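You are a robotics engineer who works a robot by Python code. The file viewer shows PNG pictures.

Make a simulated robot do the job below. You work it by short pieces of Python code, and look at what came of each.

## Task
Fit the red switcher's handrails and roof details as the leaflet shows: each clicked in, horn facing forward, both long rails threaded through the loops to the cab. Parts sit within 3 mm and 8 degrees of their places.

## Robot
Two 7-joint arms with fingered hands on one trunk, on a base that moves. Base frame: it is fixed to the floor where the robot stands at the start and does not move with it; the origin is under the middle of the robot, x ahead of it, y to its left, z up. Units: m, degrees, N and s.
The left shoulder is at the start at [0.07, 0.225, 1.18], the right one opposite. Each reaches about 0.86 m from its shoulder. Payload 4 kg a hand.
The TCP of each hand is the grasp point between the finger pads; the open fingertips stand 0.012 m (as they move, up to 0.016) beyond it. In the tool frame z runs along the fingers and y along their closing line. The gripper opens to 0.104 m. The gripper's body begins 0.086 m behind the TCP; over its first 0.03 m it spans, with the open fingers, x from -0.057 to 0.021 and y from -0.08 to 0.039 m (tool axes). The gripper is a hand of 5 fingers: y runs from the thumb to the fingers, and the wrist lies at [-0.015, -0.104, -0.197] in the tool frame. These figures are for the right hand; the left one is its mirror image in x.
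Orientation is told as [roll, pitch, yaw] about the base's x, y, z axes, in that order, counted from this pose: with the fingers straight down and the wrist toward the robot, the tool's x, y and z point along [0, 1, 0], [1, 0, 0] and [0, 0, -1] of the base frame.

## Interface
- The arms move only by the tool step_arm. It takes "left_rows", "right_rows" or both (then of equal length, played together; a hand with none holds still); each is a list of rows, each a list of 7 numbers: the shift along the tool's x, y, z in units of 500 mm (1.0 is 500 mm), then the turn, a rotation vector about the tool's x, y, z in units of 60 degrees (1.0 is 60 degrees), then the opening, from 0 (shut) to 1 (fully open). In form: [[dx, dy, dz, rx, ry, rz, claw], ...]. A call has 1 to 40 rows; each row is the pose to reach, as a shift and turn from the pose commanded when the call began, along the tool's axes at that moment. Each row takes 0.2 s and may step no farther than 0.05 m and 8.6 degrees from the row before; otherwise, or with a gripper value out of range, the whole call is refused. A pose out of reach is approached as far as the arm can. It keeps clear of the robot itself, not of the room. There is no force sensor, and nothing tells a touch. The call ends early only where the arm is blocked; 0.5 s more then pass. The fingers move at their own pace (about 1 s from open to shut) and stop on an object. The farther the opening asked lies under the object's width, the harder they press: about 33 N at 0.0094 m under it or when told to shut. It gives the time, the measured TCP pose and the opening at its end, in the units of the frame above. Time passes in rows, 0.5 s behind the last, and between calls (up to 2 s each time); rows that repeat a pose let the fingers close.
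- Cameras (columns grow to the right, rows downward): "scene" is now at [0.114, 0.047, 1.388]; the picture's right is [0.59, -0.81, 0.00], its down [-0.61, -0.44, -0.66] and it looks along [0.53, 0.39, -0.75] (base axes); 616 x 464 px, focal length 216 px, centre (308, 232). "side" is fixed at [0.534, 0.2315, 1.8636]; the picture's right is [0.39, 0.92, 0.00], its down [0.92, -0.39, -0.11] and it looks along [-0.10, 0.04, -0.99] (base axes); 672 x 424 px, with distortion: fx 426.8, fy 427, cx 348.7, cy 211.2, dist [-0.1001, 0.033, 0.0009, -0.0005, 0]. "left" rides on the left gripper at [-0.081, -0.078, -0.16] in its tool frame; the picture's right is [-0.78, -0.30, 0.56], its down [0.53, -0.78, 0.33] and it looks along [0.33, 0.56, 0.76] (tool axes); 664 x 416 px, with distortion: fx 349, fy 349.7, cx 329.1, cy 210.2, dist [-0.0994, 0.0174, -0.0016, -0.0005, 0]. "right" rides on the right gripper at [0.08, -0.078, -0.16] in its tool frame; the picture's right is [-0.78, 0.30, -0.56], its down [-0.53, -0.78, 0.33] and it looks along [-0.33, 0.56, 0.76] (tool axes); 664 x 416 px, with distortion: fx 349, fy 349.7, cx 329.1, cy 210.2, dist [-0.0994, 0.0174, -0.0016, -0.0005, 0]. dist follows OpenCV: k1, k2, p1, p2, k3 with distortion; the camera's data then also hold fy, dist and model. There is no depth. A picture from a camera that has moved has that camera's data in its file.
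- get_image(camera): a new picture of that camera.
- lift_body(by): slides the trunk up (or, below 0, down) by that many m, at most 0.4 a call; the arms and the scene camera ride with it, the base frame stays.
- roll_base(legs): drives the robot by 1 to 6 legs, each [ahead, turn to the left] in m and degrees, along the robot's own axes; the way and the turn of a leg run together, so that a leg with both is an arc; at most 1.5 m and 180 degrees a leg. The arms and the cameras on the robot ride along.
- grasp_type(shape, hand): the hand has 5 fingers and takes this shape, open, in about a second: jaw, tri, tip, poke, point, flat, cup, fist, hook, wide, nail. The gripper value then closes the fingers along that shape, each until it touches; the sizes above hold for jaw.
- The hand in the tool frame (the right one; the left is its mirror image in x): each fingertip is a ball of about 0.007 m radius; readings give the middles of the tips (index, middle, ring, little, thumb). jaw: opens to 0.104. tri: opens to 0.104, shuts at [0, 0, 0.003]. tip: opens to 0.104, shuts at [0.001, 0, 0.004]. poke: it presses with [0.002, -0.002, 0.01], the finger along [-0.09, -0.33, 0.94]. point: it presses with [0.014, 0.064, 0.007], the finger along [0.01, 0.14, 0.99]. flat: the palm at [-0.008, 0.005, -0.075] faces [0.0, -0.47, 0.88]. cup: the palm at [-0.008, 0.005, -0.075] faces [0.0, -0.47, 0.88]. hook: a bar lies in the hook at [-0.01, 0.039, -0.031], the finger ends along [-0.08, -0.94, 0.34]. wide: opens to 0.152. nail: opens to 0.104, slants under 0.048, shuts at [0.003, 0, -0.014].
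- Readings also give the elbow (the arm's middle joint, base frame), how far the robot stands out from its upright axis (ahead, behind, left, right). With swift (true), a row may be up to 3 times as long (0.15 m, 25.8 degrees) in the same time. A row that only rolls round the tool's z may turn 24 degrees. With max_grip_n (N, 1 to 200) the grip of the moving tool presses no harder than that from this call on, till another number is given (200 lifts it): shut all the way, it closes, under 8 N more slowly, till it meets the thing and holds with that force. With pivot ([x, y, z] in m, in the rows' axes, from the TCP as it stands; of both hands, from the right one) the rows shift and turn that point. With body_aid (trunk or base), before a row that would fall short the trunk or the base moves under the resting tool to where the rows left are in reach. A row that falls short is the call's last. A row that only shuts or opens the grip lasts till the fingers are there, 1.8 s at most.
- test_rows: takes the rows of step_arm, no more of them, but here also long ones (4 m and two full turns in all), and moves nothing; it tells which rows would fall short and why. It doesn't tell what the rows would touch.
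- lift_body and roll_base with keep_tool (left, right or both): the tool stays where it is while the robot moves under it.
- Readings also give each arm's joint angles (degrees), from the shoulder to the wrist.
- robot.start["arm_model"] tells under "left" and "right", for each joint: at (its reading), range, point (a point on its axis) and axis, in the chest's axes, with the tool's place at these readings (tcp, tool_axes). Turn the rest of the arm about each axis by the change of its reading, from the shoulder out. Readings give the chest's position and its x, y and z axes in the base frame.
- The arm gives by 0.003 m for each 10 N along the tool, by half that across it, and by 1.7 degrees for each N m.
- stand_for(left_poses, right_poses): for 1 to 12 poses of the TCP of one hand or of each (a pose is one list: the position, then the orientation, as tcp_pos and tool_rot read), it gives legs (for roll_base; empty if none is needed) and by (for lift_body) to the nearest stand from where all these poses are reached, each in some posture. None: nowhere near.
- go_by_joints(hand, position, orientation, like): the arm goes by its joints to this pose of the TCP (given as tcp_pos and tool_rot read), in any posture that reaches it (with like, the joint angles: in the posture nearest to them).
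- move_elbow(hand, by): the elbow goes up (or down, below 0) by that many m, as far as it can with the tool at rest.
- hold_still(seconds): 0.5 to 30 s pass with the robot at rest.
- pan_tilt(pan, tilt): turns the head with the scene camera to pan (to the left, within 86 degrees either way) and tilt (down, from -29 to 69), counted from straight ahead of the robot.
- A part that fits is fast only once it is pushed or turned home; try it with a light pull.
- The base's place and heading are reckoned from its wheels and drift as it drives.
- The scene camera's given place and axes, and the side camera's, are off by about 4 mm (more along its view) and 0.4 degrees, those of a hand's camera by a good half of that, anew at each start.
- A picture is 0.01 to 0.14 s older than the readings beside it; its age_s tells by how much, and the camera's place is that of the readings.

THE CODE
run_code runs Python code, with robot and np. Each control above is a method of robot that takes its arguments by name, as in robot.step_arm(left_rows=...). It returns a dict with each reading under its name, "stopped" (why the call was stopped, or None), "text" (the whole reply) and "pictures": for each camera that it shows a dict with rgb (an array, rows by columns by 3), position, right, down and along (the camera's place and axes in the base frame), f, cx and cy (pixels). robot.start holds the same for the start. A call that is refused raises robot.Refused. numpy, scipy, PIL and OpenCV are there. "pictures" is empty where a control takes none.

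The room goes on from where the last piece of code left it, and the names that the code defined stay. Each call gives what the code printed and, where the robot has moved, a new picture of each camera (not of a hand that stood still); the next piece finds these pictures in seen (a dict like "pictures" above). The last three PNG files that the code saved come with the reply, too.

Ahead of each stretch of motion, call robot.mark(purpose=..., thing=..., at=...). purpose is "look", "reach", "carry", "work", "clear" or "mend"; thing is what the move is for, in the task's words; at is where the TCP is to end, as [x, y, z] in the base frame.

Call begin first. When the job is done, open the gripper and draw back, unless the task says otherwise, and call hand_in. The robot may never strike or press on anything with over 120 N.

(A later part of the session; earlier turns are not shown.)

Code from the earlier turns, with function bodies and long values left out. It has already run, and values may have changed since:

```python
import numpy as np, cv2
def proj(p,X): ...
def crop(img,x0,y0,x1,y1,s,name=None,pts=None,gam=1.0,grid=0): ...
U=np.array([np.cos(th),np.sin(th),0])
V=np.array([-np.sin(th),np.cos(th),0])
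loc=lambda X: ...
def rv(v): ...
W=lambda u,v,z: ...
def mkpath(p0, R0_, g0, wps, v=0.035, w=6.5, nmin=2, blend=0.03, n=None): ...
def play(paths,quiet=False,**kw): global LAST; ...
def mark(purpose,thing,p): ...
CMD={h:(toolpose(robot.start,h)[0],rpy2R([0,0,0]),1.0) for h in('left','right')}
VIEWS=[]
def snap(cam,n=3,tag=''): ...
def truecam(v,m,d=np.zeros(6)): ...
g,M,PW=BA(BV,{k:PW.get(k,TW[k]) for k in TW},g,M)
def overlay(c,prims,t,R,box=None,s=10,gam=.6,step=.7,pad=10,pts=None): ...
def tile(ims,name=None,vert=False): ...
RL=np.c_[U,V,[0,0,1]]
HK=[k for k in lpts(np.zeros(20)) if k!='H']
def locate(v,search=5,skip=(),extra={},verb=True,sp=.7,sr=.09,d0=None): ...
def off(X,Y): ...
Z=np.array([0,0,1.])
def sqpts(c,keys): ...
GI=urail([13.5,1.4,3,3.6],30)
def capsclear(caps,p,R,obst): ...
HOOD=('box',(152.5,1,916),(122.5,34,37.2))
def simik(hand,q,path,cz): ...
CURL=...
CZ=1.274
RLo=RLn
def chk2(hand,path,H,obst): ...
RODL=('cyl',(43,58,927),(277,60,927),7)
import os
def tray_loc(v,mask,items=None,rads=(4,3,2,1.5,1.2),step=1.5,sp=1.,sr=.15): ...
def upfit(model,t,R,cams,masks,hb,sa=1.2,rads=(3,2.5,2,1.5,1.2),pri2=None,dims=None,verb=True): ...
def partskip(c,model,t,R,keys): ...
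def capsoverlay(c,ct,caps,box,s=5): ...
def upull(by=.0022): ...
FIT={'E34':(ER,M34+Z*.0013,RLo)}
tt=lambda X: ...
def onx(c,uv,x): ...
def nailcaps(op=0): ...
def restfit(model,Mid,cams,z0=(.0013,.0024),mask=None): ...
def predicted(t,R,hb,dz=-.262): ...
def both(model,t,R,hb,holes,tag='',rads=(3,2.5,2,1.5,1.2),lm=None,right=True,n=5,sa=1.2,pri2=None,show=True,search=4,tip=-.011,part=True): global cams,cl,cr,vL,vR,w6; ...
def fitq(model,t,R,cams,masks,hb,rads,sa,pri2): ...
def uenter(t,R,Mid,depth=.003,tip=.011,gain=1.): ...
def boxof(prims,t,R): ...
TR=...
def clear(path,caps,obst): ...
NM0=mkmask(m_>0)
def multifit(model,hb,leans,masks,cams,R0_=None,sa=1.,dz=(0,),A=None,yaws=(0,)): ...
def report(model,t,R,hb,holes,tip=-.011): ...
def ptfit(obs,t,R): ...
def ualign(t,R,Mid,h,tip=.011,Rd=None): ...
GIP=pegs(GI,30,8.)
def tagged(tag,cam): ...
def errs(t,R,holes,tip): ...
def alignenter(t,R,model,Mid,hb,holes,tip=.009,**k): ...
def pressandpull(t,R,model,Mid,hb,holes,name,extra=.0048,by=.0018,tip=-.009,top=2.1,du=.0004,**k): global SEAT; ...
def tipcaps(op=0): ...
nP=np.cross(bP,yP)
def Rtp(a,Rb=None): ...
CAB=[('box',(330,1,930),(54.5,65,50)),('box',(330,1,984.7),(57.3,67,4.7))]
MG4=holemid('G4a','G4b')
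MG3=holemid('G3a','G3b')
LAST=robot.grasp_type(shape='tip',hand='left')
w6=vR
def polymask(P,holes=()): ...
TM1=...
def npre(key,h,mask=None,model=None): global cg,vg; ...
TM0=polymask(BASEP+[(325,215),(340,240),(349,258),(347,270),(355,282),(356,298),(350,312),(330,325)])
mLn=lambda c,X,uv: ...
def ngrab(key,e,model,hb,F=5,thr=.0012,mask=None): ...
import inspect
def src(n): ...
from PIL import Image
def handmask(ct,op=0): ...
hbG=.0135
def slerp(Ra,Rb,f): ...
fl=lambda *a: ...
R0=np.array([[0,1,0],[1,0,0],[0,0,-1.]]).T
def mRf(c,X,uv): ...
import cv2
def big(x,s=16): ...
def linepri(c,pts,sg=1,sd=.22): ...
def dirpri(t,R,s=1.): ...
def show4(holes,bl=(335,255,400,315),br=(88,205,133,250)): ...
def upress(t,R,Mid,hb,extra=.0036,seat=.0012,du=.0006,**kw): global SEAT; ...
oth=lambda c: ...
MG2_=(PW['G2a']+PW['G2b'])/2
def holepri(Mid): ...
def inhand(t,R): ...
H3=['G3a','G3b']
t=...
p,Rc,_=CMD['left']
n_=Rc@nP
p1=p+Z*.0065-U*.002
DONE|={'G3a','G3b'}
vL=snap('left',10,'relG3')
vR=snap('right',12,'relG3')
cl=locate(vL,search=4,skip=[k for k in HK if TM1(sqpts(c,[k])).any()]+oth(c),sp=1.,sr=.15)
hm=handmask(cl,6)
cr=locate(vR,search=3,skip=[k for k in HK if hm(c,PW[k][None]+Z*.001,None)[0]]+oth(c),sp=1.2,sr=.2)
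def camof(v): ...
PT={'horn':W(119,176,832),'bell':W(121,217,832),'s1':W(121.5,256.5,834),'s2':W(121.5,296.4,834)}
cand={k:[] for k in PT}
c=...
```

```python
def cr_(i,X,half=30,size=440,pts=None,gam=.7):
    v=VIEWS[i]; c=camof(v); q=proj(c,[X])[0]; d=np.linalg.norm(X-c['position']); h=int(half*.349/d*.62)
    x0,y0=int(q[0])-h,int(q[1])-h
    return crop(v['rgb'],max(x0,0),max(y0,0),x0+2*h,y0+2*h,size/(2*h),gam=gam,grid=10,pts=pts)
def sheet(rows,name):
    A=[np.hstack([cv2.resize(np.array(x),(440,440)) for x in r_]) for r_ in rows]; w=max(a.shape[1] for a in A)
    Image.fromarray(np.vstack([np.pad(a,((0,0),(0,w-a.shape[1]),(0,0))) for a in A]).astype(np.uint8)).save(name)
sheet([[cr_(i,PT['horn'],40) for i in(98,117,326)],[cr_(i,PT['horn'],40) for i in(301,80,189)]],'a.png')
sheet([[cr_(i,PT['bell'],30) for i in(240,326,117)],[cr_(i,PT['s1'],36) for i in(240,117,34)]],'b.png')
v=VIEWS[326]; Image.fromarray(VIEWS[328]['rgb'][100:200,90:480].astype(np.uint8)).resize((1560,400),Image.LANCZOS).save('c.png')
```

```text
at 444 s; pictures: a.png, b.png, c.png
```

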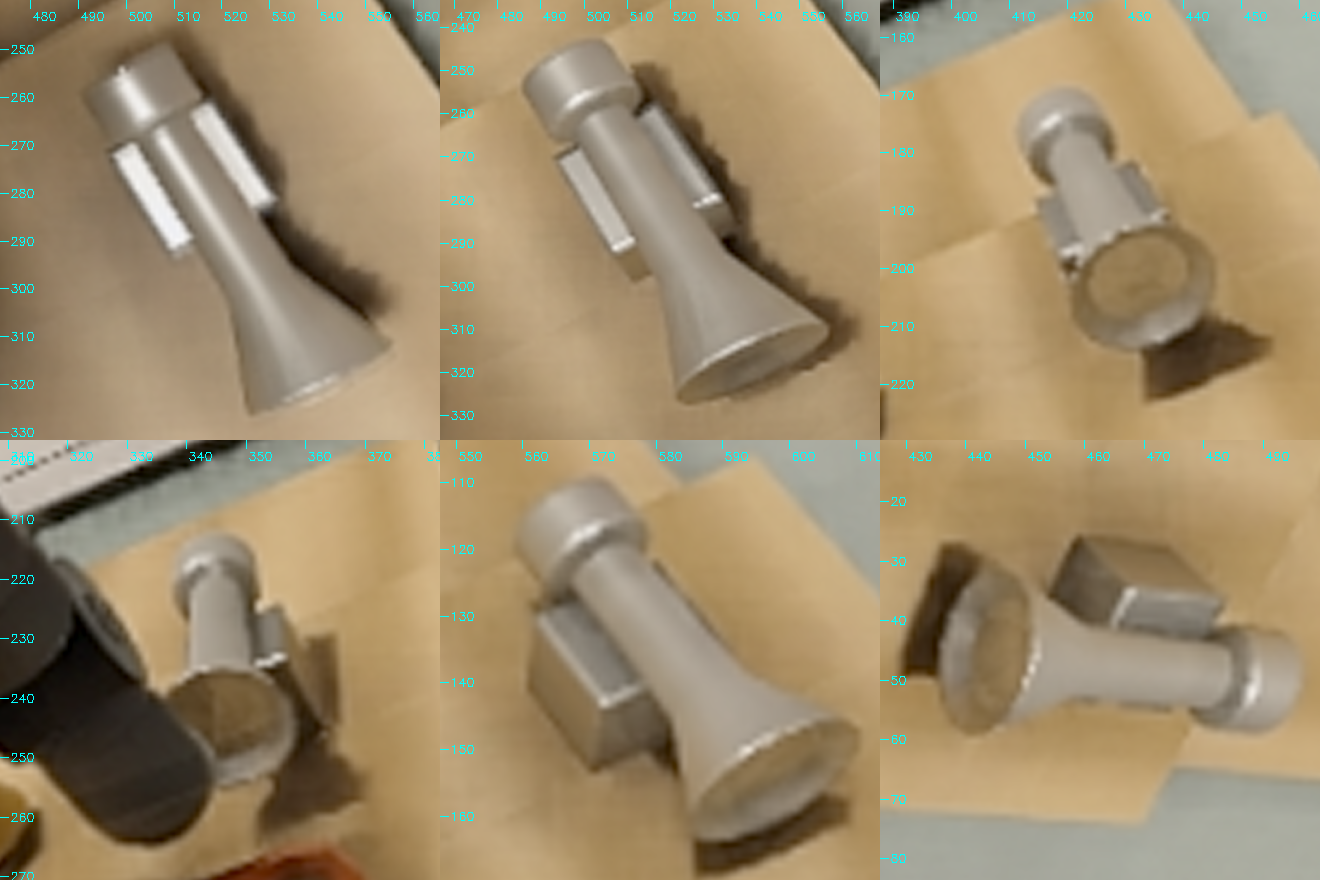

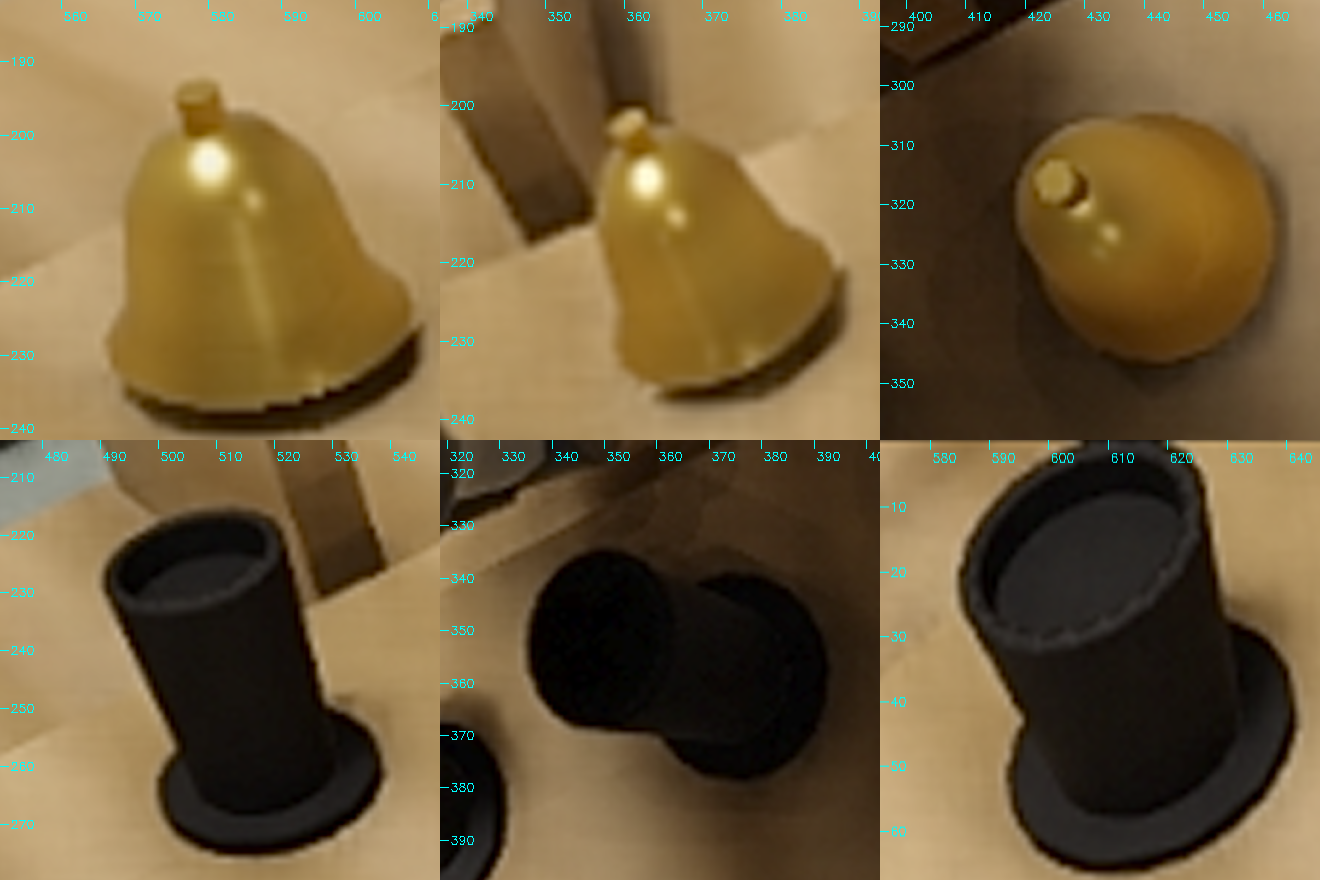

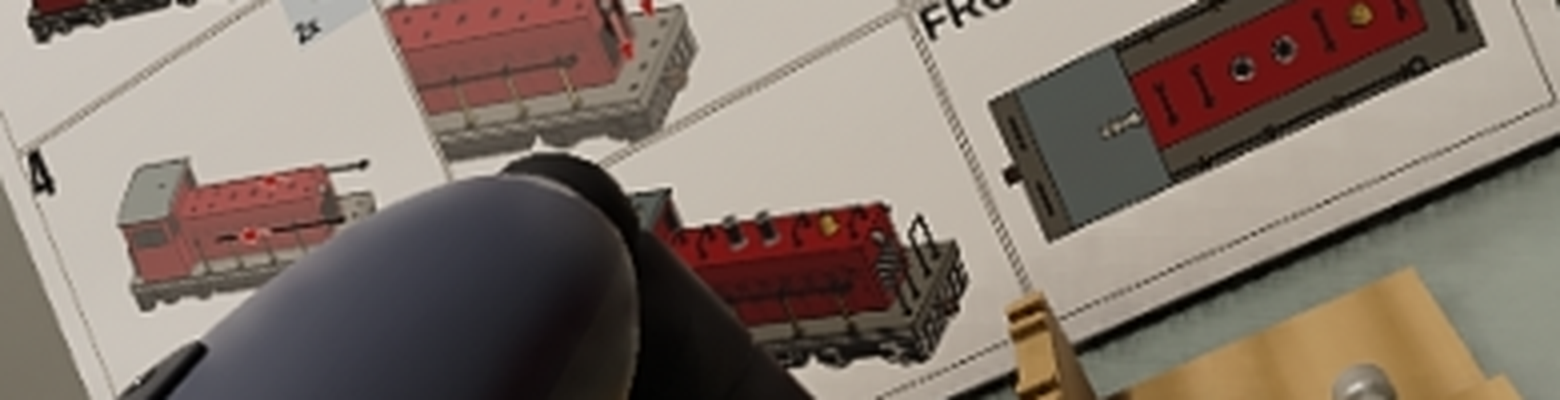

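```python
from scipy.ndimage import map_coordinates,gaussian_filter
from scipy.optimize import least_squares
_TH=np.linspace(0,2*np.pi,40,endpoint=False)
def circ(z,r,ax=2,o=(0,0,0)):
    P_=np.zeros((40,3)); i,j=[k for k in range(3) if k!=ax]; P_[:,i]=r*np.cos(_TH); P_[:,j]=r*np.sin(_TH); P_[:,ax]=z; return P_+o
def lathe(prof,ax=2,o=(0,0,0)): return [np.vstack([circ(*a,ax,o),circ(*b,ax,o)]) for a,b in zip(prof,prof[1:]) if abs(a[0]-b[0])>1e-6]
def boxp(c,h): return np.array([[c[0]+a*h[0],c[1]+b*h[1],c[2]+d*h[2]] for a in(-1,1) for b in(-1,1) for d in(-1,1)])
def hulls(c,pieces,t,R):
    out=[]
    for P_ in pieces:
        q=proj(c,t+P_@R.T/1000); h=cv2.convexHull(q.astype(np.float32),returnPoints=False)[:,0]; q=q[h]
        e=np.roll(q,-1,0)-q; L=np.linalg.norm(e,axis=1); k=L>1e-6; q,e,L=q[k],e[k],L[k]; n=np.c_[e[:,1],-e[:,0]]/L[:,None]
        if ((q-q.mean(0))*n).sum()<0: n=-n
        out.append((q,e,L,n))
    return out
def sdh(H,uv): return np.array([((uv[:,None]-q[None])*n[None]).sum(-1).max(1) for q,e,L,n in H])
def outline(H,step=1.):
    P_,N_,I_=[],[],[]
    for i,(q,e,L,n) in enumerate(H):
        cs=np.r_[0,np.cumsum(L)]; s=np.arange(step/2,cs[-1],step); k=np.searchsorted(cs,s,side='right')-1; p=q[k]+e[k]*((s-cs[k])/L[k])[:,None]
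        D=sdh(H,p+n[k]*.15); D[i]=9; ok=D.min(0)>.05; P_.append(p[ok]); N_.append(n[k][ok]); I_+= [i]*ok.sum()
    return np.vstack(P_),np.vstack(N_),np.array(I_)
def limg(v):
    if 'lim' not in v: v['lim']=gaussian_filter(np.sqrt(v['rgb'].astype(float)+4)*8,(.5,.5,0))
    return v['lim']
def findedge(v,P_,N_,rad):
    im=limg(v); s=np.arange(-rad-.5,rad+.51,.25); Q=P_[:,None]+s[None,:,None]*N_[:,None]
    val=np.stack([map_coordinates(im[...,k],[Q[...,1],Q[...,0]],order=1,mode='nearest') for k in range(3)],-1)
    g=np.linalg.norm(val[:,4:]-val[:,:-4],axis=-1); ss=s[2:-2]; sc=g*np.exp(-ss**2/(2*(rad*.9)**2)); k=sc.argmax(1); ii=np.arange(len(k))
    w=np.clip(g-g[ii,k][:,None]*.6,0,None)*(np.abs(ss[None]-ss[k][:,None])<1.01); d=(w*ss).sum(1)/(w.sum(1)+1e-9)
    return P_+N_*d[:,None],g[ii,k]
def silfit(views,fn,x0,sig,masks=None,rads=(4,3,2,1.5,1.2),verb=True,extra=None,step=1.):
    # views: [(view,cam)], fn(x,i)->pieces,t,R ; prior sig about x0
    global SQ
    x0=np.array(x0,float); x=x0.copy(); sig=np.array(sig,float)
    for rad in rads:
        E=[]
        for i,(v,c) in enumerate(views):
            pc,t_,R_=fn(x,i); P_,N_,I_=outline(hulls(c,pc,t_,R_),step); ok=(P_[:,0]>3)&(P_[:,0]<660)&(P_[:,1]>3)&(P_[:,1]<412)
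            if masks and masks[i] is not None:
                Xc=np.array([t_+R_@p_.mean(0)/1000 for p_ in pc])[I_]; d=(Xc-c['position'])@c['along']
                ok&=~masks[i](c,unproj(c,P_,d),P_)
            Q,g=findedge(v,P_[ok],N_[ok],rad); k=g>3; E.append((Q[k],np.minimum(g[k]/12,1)))
        def f(x):
            r=[]
            for i,(v,c) in enumerate(views):
                if len(E[i][0]): r.append(sdh(hulls(c,*fn(x,i)),E[i][0]).min(0)*E[i][1]/.45)
            r=np.concatenate(r); return np.r_[np.sign(r)*np.sqrt(2*np.log1p(r*r/2))*.5,(x-x0)/sig,extra(x) if extra else []]
        s=least_squares(f,x,max_nfev=6,diff_step=None,jac=lambda x:np.array([(f(x+np.eye(len(x))[j]*.02)-f(x-np.eye(len(x))[j]*.02))/.04 for j in range(len(x))]).T); x=s.x
    n=sum(len(e[0]) for e in E); SQ=np.exp(-(s.fun[:n]*2)**2/2).mean(); sd=np.sqrt(np.diag(np.linalg.pinv(s.jac.T@s.jac)))
    if verb: print('n',[len(e[0]) for e in E],'q %.2f'%SQ,'x',x.round(2).tolist(),'sd',sd.round(2).tolist())
    return x
def unproj(c,uv,d):
    xy=np.c_[(uv[:,0]-c['cx'])/c['f'],(uv[:,1]-c['cy'])/c['fy']]; x=xy.copy(); k=c['dist']
    for _ in range(4): r2=(x**2).sum(1,keepdims=True); x=xy/(1+k[0]*r2+k[1]*r2**2)
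    return c['position']+d[:,None]*(c['along']+x[:,:1]*c['right']+x[:,1:]*c['down'])
def sover(v,c,pc,t,R,pad=8,size=440,pts=None,step=1.5,gam=.7):
    P_,_,_=outline(hulls(c,pc,t,R),step); m=(P_.min(0)+P_.max(0))/2; h=int((P_.max(0)-P_.min(0)).max()/2+pad); x0,y0=max(int(m[0])-h,0),max(int(m[1])-h,0)
    sub=np.zeros((2*h,2*h,3)); s_=v['rgb'][y0:y0+2*h,x0:x0+2*h]; sub[:s_.shape[0],:s_.shape[1]]=s_; s=size/(2*h)
    im=(np.clip(cv2.resize(sub.astype(np.float32),(size,size),interpolation=cv2.INTER_CUBIC)/255,0,1)**gam*255).astype(np.uint8).copy()
    for q in P_: cv2.circle(im,(int((q[0]-x0+.5)*s),int((q[1]-y0+.5)*s)),1,(0,255,0),-1)
    for q in (pts if pts is not None else []): cv2.circle(im,(int((q[0]-x0+.5)*s),int((q[1]-y0+.5)*s)),2,(255,0,255),-1)
    for gx in range(-(-x0//10)*10,x0+2*h,10): cv2.putText(im,str(gx),(int((gx-x0+.5)*s),12),0,.4,(0,255,255)); cv2.line(im,(int((gx-x0+.5)*s),0),(int((gx-x0+.5)*s),6),(0,255,255))
    for gy in range(-(-y0//10)*10,y0+2*h,10): cv2.putText(im,str(gy),(8,int((gy-y0+.5)*s)+4),0,.4,(0,255,255)); cv2.line(im,(0,int((gy-y0+.5)*s)),(6,int((gy-y0+.5)*s)),(0,255,255))
    return im
VC=lambda I:[(VIEWS[i],camof(VIEWS[i])) for i in I]
lmask=lambda c,X,uv:TM1(uv)|TM0(uv)|NM0(uv)
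def stackp(d): return lathe([(0,d[0]),(d[1],d[0])])+lathe([(d[1],d[2]),(d[4],d[3])])
STK={}
for nm,I,v0 in(('s1',[21,51,74,80,86,238,240,242,255],256.5),('s2',[2,21,34,51,74,80,238,240,255],296.4)):
    vs=VC(I); fn=lambda x,i:(stackp(x[3:]),W(*x[:3]),RL)
    x=silfit(vs,fn,[121.5,v0,820.8,9.8,1.5,6.5,7.3,26],[2,2,1,1,.5,1,1,2],[lmask]*len(I)); STK[nm]=x
    ims=[sover(v,c,*fn(x,0),size=300) for v,c in vs]; Image.fromarray(np.vstack([np.hstack(ims[:4]),np.hstack(ims[5:9])])).save('a.png' if nm=='s1' else 'b.png')
```

```text
n [153, 170, 119, 127, 114, 131, 178, 166, 183] q 0.88 x [121.17, 256.43, 820.28, 9.82, 1.87, 6.24, 7.87, 25.71] sd [0.07, 0.02, 0.1, 0.04, 0.17, 0.09, 0.04, 0.1]
n [145, 133, 171, 151, 114, 120, 128, 171, 178] q 0.89 x [121.17, 296.39, 820.33, 9.83, 1.81, 6.21, 7.85, 25.74] sd [0.07, 0.02, 0.1, 0.04, 0.18, 0.09, 0.04, 0.1]
at 444 s; pictures: a.png, b.png
```

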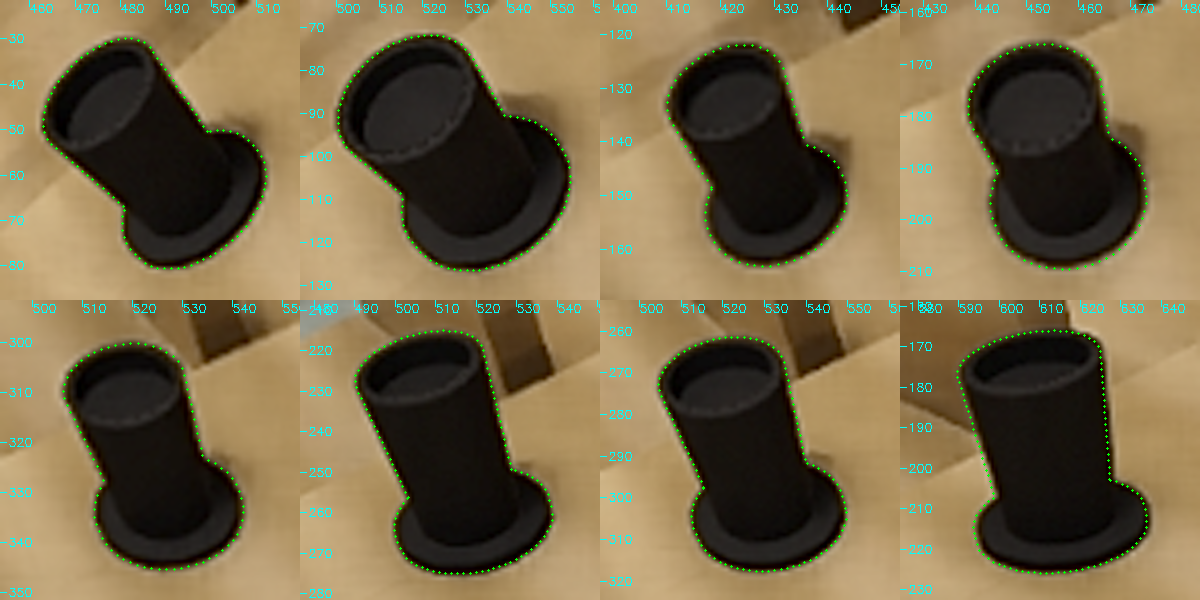

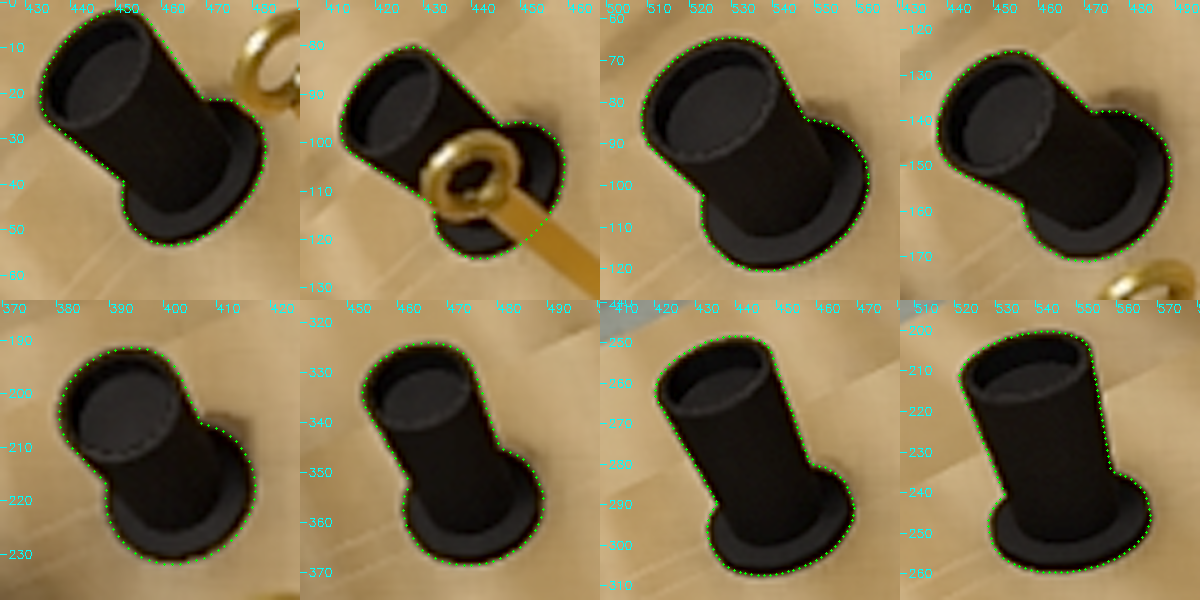

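```python
def bellp(d): 
    r0,r1,r2,r3,r4,r5,hh,rk,hk=d
    return lathe([(0,r0),(1.5,r0-.3),(4,r1),(8,r2),(12,r3),(hh-3,r4),(hh-1,r5),(hh,rk)])+lathe([(hh-.5,rk),(hk,rk)])
I=[51,74,80,86,91,117,238,240,242,286,326]; vs=VC(I); fn=lambda x,i:(bellp(x[3:]),W(*x[:3]),RL)
xb=silfit(vs,fn,[121.2,216.5,820.3,10,8.3,7.2,6.6,5.5,3.8,19,1.7,22],[1,1,.15,1,1,1,1,1,1,2,.5,2],[lmask]*len(I))
ims=[sover(v,c,*fn(xb,0),size=330) for v,c in vs]; Image.fromarray(np.vstack([np.hstack(ims[:4]),np.hstack([ims[k] for k in(5,7,8,10)])])).save('a.png')
def hornp(d):
    bx,by,bh,hz,xc1,xc0,rc,rt,xf0,xf1,rf1,xf2,rf2=d
    return [boxp((0,0,bh/2),(bx,by,bh/2))]+lathe([(xc1,rc),(xc0,rc)],0,(0,0,hz))+lathe([(xc0,rt),(xf0,rt),(xf1,rf1),(xf2,rf2)],0,(0,0,hz))
I=[80,86,91,98,99,117,189,211,238,286,326,328]; vs=VC(I); fn=lambda x,i:(hornp(x[4:]),W(*x[:3]),RL@rv([0,0,x[3]]))
xh=silfit(vs,fn,[121.2,176.4,820.3,0,6,6,8,13,13,7,5.5,3.3,-8,-14,4.6,-22,8],[1,1,.15,2,1,1,2,2,3,3,1,1,2,1,1,3,1],[lmask]*len(I),rads=(6,5,4,3,2,1.5,1.2))
ims=[sover(v,c,*fn(xh,0),size=330) for v,c in vs]; Image.fromarray(np.vstack([np.hstack(ims[:4]),np.hstack(ims[4:8]),np.hstack(ims[8:])])).save('b.png')
```

```text
n [219, 142, 158, 138, 153, 201, 149, 189, 183, 138, 147] q 0.80 x [121.97, 216.14, 820.31, 10.29, 8.49, 7.39, 6.81, 6.05, 4.73, 17.84, 1.43, 22.06] sd [0.05, 0.02, 0.07, 0.02, 0.16, 0.08, 0.05, 0.1, 0.19, 0.21, 0.09, 0.17]
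n [159, 124, 147, 204, 215, 222, 150, 121, 135, 106, 117, 114] q 0.77 x [123.47, 176.18, 820.0, -0.08, 4.74, 5.62, 10.45, 14.47, 7.4, 6.91, 4.62, 3.22, -9.33, -13.77, 4.65, -20.57, 7.41] sd [0.08, 0.02, 0.12, 0.11, 0.09, 0.04, 0.25, 0.14, 0.12, 0.14, 0.07, 0.06, 0.38, 0.76, 0.29, 0.09, 0.04]
at 444 s; pictures: a.png, b.png
```

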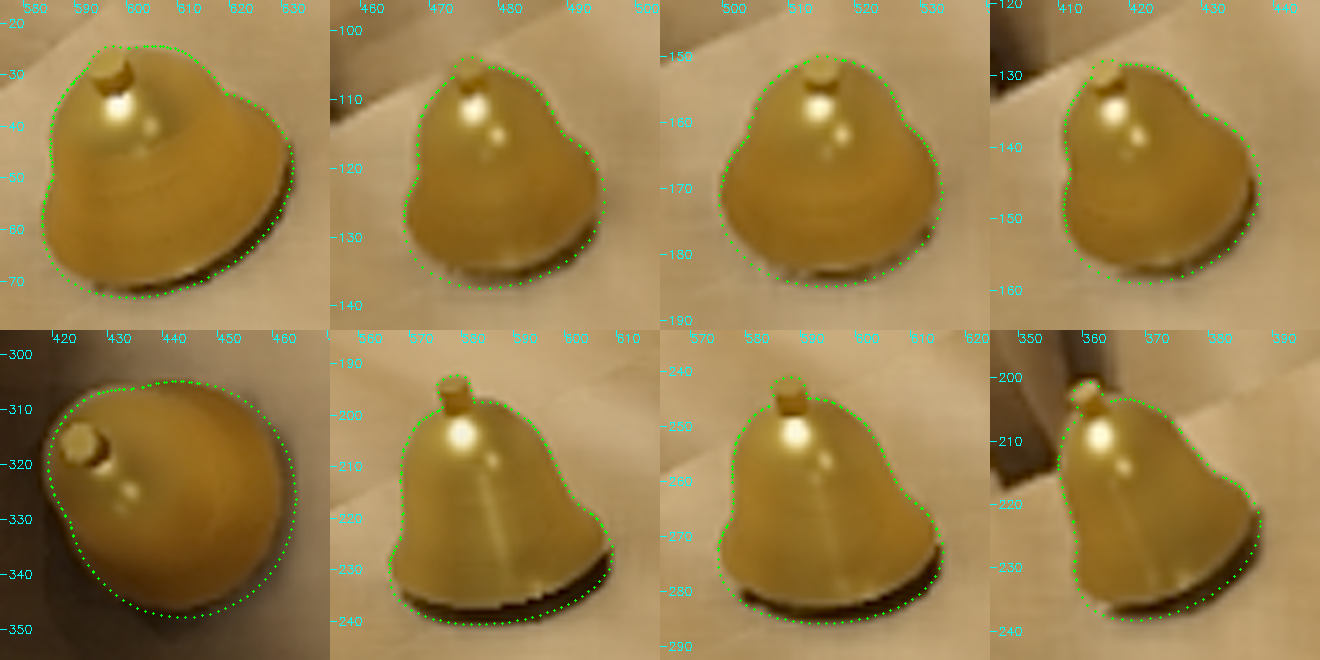

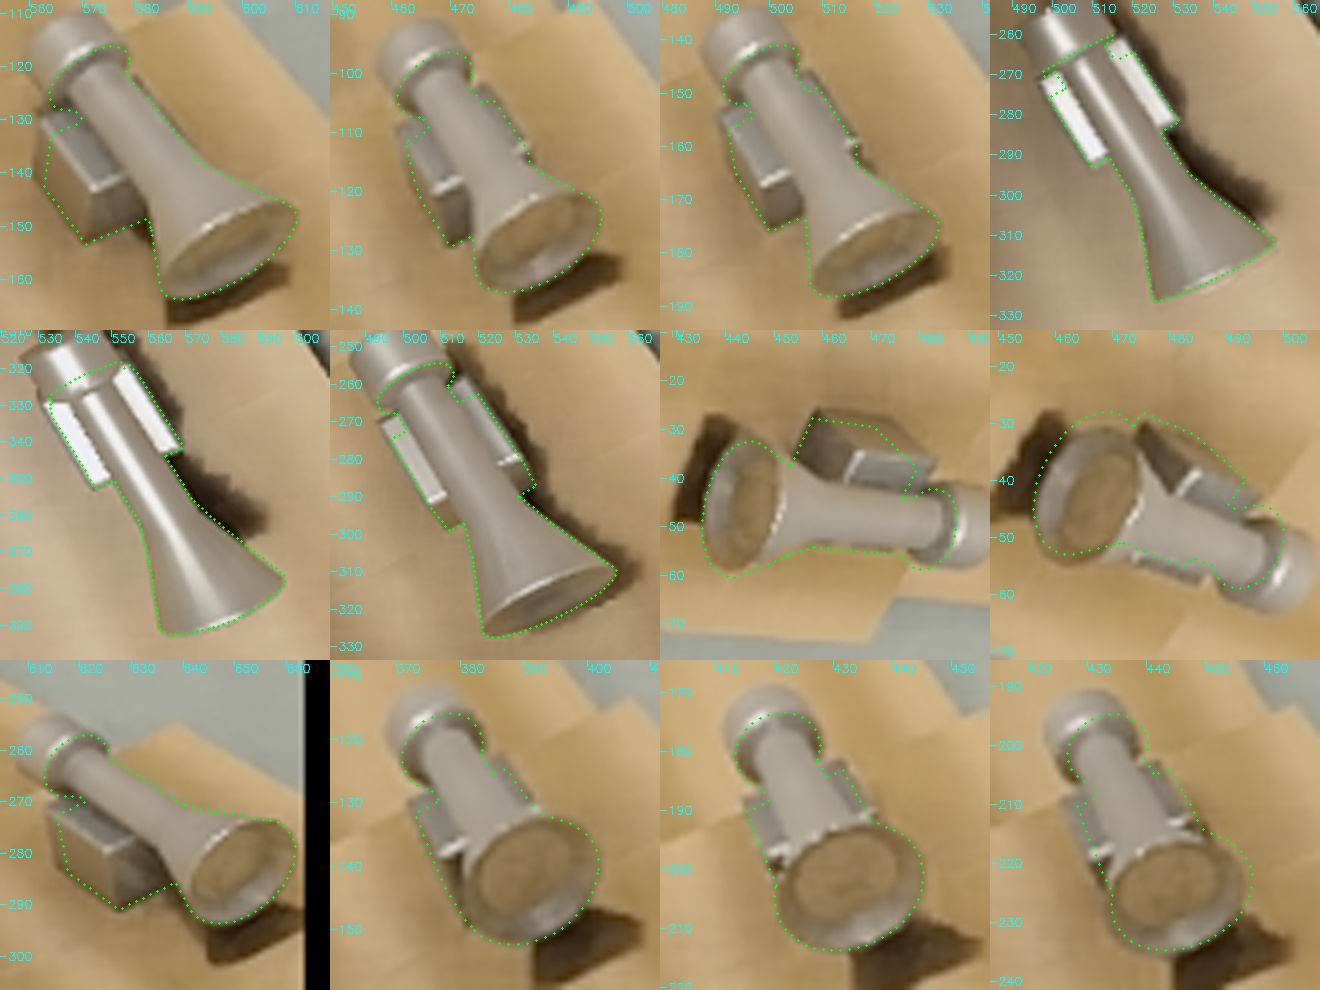

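```python
EM='lum'
def limg(v):
    k='lim'+EM
    if k not in v:
        x=v['rgb'].astype(float)
        if EM=='lum': y=np.sqrt(x+4)*8
        else:
            s=x.sum(-1,keepdims=True)+12; y=np.concatenate([(x[...,:1]-x[...,1:2])/s*260,(x[...,1:2]-x[...,2:3])/s*260,np.sqrt(s/3)*(2.5 if EM=='chr' else 7)],-1)
        v[k]=gaussian_filter(y,(.5,.5,0))
    return v[k]
EM='chr'
I=[51,74,80,86,91,117,238,240,242,286,326]; vs=VC(I); fn=lambda x,i:(bellp(x[3:]),W(*x[:3]),RL)
xb=silfit(vs,fn,[121.2,216.4,821.5,10,8.3,7.2,6.6,5.8,4.2,17.5,1.6,21],[.3,.3,1,.5,1,1,1,1,1,2,.3,2],[lmask]*len(I),rads=(2,1.5,1.2,1.2))
ims=[sover(v,c,*fn(xb,0),size=330) for v,c in vs]; Image.fromarray(np.vstack([np.hstack(ims[:4]),np.hstack([ims[k] for k in(5,7,8,10)])])).save('a.png')
I=[80,86,91,98,99,117,238,286,326,301,269,120]; vs=VC(I); fn=lambda x,i:(hornp(x[4:]),W(*x[:3]),RL@rv([0,0,x[3]]))
xh=silfit(vs,fn,[124.8,176.2,820.2,0,6,6,10,14.3,13,6,5,3.2,-10.5,-15,4.6,-22,7.5],[1,1,.15,2,.3,.3,1,1,1,1,1,1,2,1,1,1,1],[lmask]*len(I),rads=(3,2,1.5,1.2))
ims=[sover(v,c,*fn(xh,0),size=330) for v,c in vs]; Image.fromarray(np.vstack([np.hstack(ims[:4]),np.hstack(ims[4:8]),np.hstack(ims[8:])])).save('b.png')
```

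```text
n [214, 141, 156, 132, 155, 196, 148, 188, 182, 136, 150] q 0.80 x [121.92, 216.15, 820.61, 10.11, 8.14, 7.31, 6.7, 5.83, 4.75, 17.41, 1.39, 21.78] sd [0.05, 0.02, 0.07, 0.02, 0.19, 0.08, 0.04, 0.1, 0.16, 0.2, 0.08, 0.17]
n [181, 138, 160, 215, 230, 257, 155, 116, 127, 95, 82, 244] q 0.83 x [124.55, 175.98, 820.21, -0.2, 6.0, 5.79, 10.1, 14.38, 12.23, 6.44, 4.69, 3.08, -10.56, -14.84, 4.61, -21.68, 7.48] sd [0.06, 0.02, 0.12, 0.12, 0.07, 0.03, 0.22, 0.14, 0.09, 0.21, 0.05, 0.07, 0.38, 0.85, 0.34, 0.08, 0.06]
at 444 s; pictures: a.png, b.png
```

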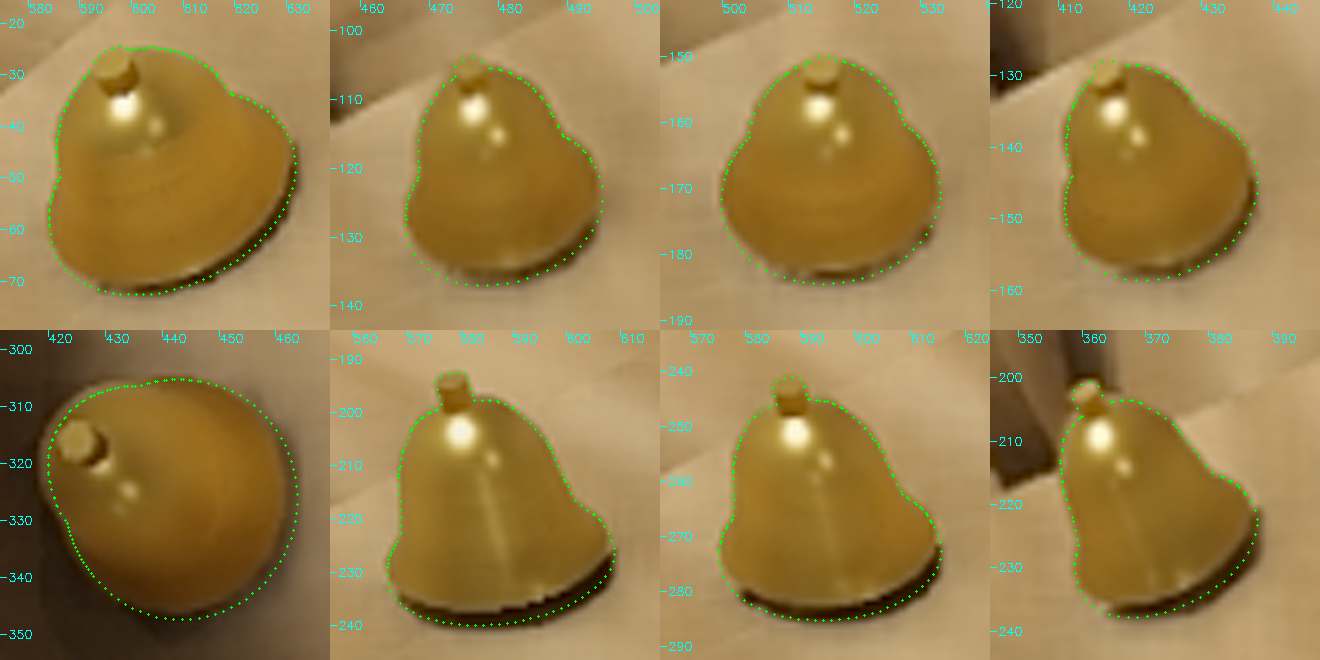

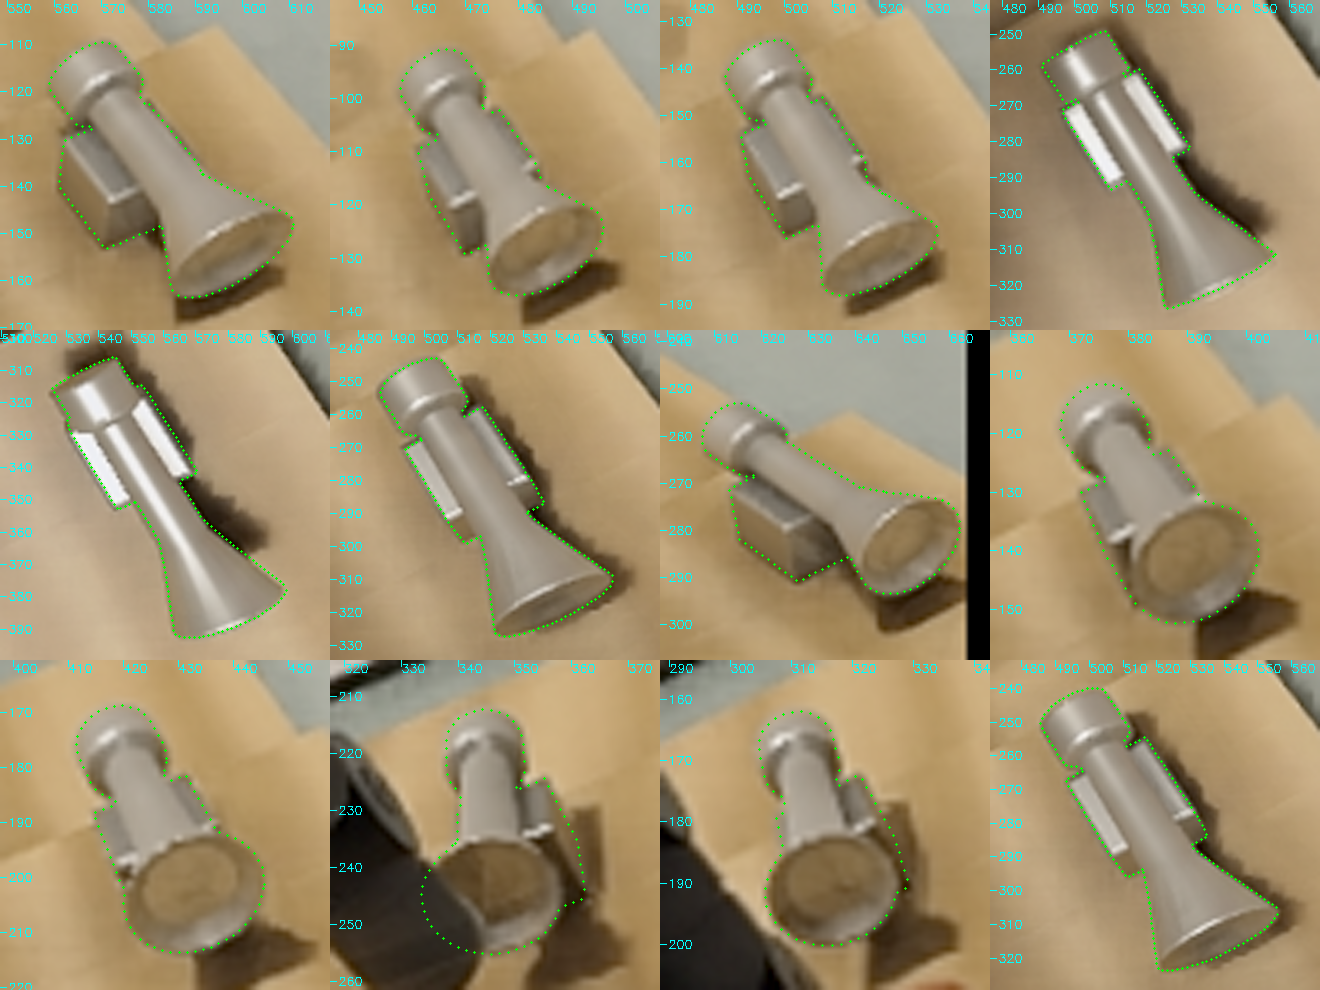

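```python
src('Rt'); print(CURL)
def Rs(yaw,tilt=0): return RL@rv([0,0,yaw])@R0@rv([1.0,0,0])@rv([0,tilt,0])
SP=np.array([-.0005,-.0003,.0037])
cyl=lambda X,r,h:('cyl',tuple(loc(X)*1000),tuple(loc(X)*1000+[0,0,h-r*.0]),r)
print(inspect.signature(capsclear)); 
GB=[boxof(*FIT[k]) for k in('G1','G2','G3','G4')]; GB=[g_[0] for g_ in GB]
def dense(caps,p,R):
    o=[]
    for A_,B_,r_ in caps:
        for s in np.linspace(0,1,12): o.append(np.r_[loc(p+R@(A_+(B_-A_)*s)/1000)*1000,r_])
    return np.array(o)
def dcyl(D,X,r,h):
    q=loc(X)*1000; dr=np.hypot(D[:,0]-q[0],D[:,1]-q[1])-r; dz=D[:,2]-q[2]-h; return (np.where((dr>0)&(dz>0),np.hypot(dr,dz),np.maximum(dr,dz))-D[:,3]).min()
S1t,S2t,Bt,Ht=W(121.17,256.43,820.25),W(121.17,296.4,820.25),W(121.3,216.3,820.25),W(124.55,176.0,820.2)
q0=LAST['left_joint angles']
for yaw in(0,-25,-45):
  for tilt in(-15,0,15):
    Rr=Rs(yaw,tilt); o=[]
    for X,h in((S2t,17),(PW['S2'],17),(PW['S1'],17),(Bt,10),(PW['B'],10)):
        p=X+Z*h/1000-Rr@SP; pa=mkpath(*CMD['left'],[(p,Rr,0.)],v=.12,w=25); o.append(simik('left',q0,pa,CZ)[-1][0].round(0).astype(int).tolist())
    cp=tipcaps(10); D=lambda X,h:dense(cp,X+Z*h/1000-Rr@SP,Rr)
    print(yaw,tilt,'cam',(RL.T@Rr@[-81,-78,-164]).round(0),'s2/s1 %.0f s1/bell %.0f | S1 vs S2 %.0f, S2 vs S1 %.0f'%(dcyl(D(S2t,17),S1t,8,26),dcyl(D(S1t,17),Bt,8,20),dcyl(D(PW['S1'],17),PW['S2'],8,26),dcyl(D(PW['S2'],17),PW['S1'],8,26)),'irons S1,S2,B',[capsclear(cp,X+Z*h/1000-Rr@SP,Rr,GB).min().round(0) for X,h in((PW['S1'],17),(PW['S2'],17),(PW['B'],10))]); print('     ',o[0],o[1],o[4])
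```

```text
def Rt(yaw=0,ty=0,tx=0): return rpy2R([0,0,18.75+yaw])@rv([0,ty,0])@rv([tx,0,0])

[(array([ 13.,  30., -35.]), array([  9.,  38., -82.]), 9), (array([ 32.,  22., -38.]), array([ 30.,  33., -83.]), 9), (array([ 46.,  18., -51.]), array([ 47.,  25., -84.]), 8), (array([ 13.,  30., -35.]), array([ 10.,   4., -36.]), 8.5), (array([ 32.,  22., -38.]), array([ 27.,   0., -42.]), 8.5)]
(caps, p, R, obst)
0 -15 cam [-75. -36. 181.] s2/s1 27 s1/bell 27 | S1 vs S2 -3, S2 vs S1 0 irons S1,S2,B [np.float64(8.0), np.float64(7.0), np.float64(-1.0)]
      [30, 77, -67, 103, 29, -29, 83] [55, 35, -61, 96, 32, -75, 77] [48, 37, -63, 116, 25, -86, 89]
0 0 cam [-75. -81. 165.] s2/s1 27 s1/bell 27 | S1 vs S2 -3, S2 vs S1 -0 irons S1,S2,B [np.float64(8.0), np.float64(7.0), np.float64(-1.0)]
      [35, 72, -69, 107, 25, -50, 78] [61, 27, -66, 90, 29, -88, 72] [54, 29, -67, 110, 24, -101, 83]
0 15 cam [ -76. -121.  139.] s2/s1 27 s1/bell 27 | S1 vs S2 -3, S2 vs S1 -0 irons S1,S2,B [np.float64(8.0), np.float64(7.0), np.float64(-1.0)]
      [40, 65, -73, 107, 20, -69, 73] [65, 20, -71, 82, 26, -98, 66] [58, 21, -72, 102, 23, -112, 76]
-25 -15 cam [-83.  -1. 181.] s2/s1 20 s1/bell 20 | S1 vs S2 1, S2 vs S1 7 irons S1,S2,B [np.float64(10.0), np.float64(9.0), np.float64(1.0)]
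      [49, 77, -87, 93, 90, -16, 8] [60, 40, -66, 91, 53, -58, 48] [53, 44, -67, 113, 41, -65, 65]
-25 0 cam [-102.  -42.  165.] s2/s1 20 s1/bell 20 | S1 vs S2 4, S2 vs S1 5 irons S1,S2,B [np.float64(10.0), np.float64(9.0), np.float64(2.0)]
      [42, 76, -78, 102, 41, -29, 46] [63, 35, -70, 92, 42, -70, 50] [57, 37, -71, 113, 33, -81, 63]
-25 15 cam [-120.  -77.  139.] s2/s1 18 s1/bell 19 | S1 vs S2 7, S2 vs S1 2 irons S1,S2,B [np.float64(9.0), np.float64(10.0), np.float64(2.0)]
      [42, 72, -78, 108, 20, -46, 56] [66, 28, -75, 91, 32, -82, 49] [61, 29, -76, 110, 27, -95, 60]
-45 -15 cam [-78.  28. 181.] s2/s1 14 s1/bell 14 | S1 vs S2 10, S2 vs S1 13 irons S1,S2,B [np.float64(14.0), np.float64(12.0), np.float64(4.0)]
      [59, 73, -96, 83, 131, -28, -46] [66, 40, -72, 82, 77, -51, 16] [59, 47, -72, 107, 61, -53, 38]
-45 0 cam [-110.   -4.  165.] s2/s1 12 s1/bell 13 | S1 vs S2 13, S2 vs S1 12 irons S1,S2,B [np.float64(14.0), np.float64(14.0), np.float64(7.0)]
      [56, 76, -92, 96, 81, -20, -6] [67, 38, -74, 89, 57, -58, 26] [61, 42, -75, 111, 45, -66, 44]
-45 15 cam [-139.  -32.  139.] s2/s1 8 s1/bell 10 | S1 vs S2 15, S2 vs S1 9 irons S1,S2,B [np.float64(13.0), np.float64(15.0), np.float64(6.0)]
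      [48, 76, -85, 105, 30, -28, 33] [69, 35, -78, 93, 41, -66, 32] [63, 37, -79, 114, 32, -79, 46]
at 444 s; pictures: none, as the robot has not moved
```

```python
STACK=stackp([9.85,1.9,6.25,7.87,25.75]); HORN=hornp(xh[4:]); 
BELL=bellp([9.8,8.1,7.3,6.7,5.8,4.6,16.6,1.5,20.8])
RS=Rs(-40,12)
def capmask(cl_,caps,pad=1.):
    def m(c,X,uv):
        Xt=(X-cl_['tp'])@cl_['tR']*1000; C=cl_['tR'].T@(c['position']-cl_['tp'])*1000; ts=np.linspace(0,.7,140); Q=(Xt[:,None]+ts[None,:,None]*(C-Xt)[:,None]).reshape(-1,3); dm=np.full(len(Q),1e9)
        for A,B,r_ in caps:
            d=B-A; s=np.clip((Q-A)@d/max(d@d,1e-9),0,1); dm=np.minimum(dm,np.linalg.norm(Q-A-s[:,None]*d,axis=1)-r_)
        return dm.reshape(len(X),-1).min(1)<pad
    return m
def livecaps():
    ft=np.array(LAST['left_fingertips'])*1000; cp=tipcaps((ft[0,1]-ft[4,1]-16.8)/2); 
    return [(ft[0],cp[0][1],7.2)]+cp[1:4]+[(ft[4],cp[4][1],7.8)]+cp[5:]
tips=lambda:(np.array(LAST['left_fingertips'])[[0,4]]*1000).round(1).tolist()
hS=.017; pg=S2t+Z*hS-RS@SP; Rc=CMD['left'][1]; gO=.225
wps=[(W(180,80,1015),slerp(Rc,RS,.3),.18),(W(125,265,925),slerp(Rc,RS,.9),gO),(pg+Z*.04,RS,gO),(pg+Z*.012,RS,gO)]
path=mkpath(*CMD['left'],wps,v=.036,blend=.035)+[(pg+Z*.004,RS,gO),(pg,RS,gO)]
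for a,b,_ in path: print((loc(a)*1000).round(0),end=' ')
LEAF=('box',(275,300,930),(33,210,130))
OB=fl(HOOD,RODL,CAB,GB[1],GB[3],TR[0],TR[3],LEAF)
ok=chk2('left',path,tipcaps(11),OB); print(min(dcyl(dense(tipcaps(11),a,b),S2t,8,26) for a,b,_ in path))
if ok:
    mark('reach','first exhaust stack',pg); play({'left':path},quiet=True); print(tips())
    vg=snap('left',6,'pres2'); cg=truecam(vg,M['left']); EM='lum'
    hmk=capmask(cg,livecaps(),1.5); mk=lambda c,X,uv:hmk(c,X,uv)|(TM1(uv)&(uv[:,0]<312))
    items=[(STACK,S2t),(STACK,S1t)]
    fn=lambda x,i:([p_+RL.T@(X-S2t)*1000 for m_,X in items for p_ in m_],S2t+RL@x/1000,RL)
    x=silfit([(vg,cg)],fn,[0,0,0],[1.5,1.5,.8],[mk]); print('pinch error',(RL.T@(S2t+RL@x/1000+Z*hS-cg['tp']-cg['tR']@SP)*1000).round(2))
    ft=np.array(LAST['left_fingertips']); Image.fromarray(sover(vg,cg,*fn(x,0),size=900,pad=25,pts=proj(cg,[cg['tp']+cg['tR']@y for y in(SP,ft[0],ft[4])]))).save('a.png')
```

```text
[ 206.    5. 1006.] [ 203.   12. 1007.] [ 199.   24. 1008.] [ 193.   42. 1011.] [ 186.   63. 1013.] [ 179.   84. 1011.] [ 172.  106. 1002.] [166. 128. 992.] [159. 150. 981.] [153. 172. 970.] [146. 194. 960.] [140. 216. 949.] [133. 238. 938.] [127. 259. 925.] [123. 278. 906.] [122. 291. 886.] [121. 296. 868.] [121. 296. 857.] [121. 296. 853.] [121. 296. 845.] [121. 296. 841.] left 21 q min [ 42.  33. -79. 101.   7. -81.  31.] max [ 55.  79. -66. 117.  39. -30.  89.] end [ 42.  75. -79. 104.  33. -30.  34.] elbow [0.14 0.54 1.2 ] lowest elbow 1.12
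  min clear [36. 62. 52. 45. 61. 41.  9.  7. 29.]
   every row is in reach
3.127454757004375
[[1.3, 17.8, 4.3], [-0.3, -18.4, 2.5]]
n [279] q 0.95 x [-0.56, 0.21, -0.16] sd [0.21, 0.05, 0.24]
pinch error [0.3  0.5  0.26]
at 448 s; pictures: scene, right, left, side, a.png
```

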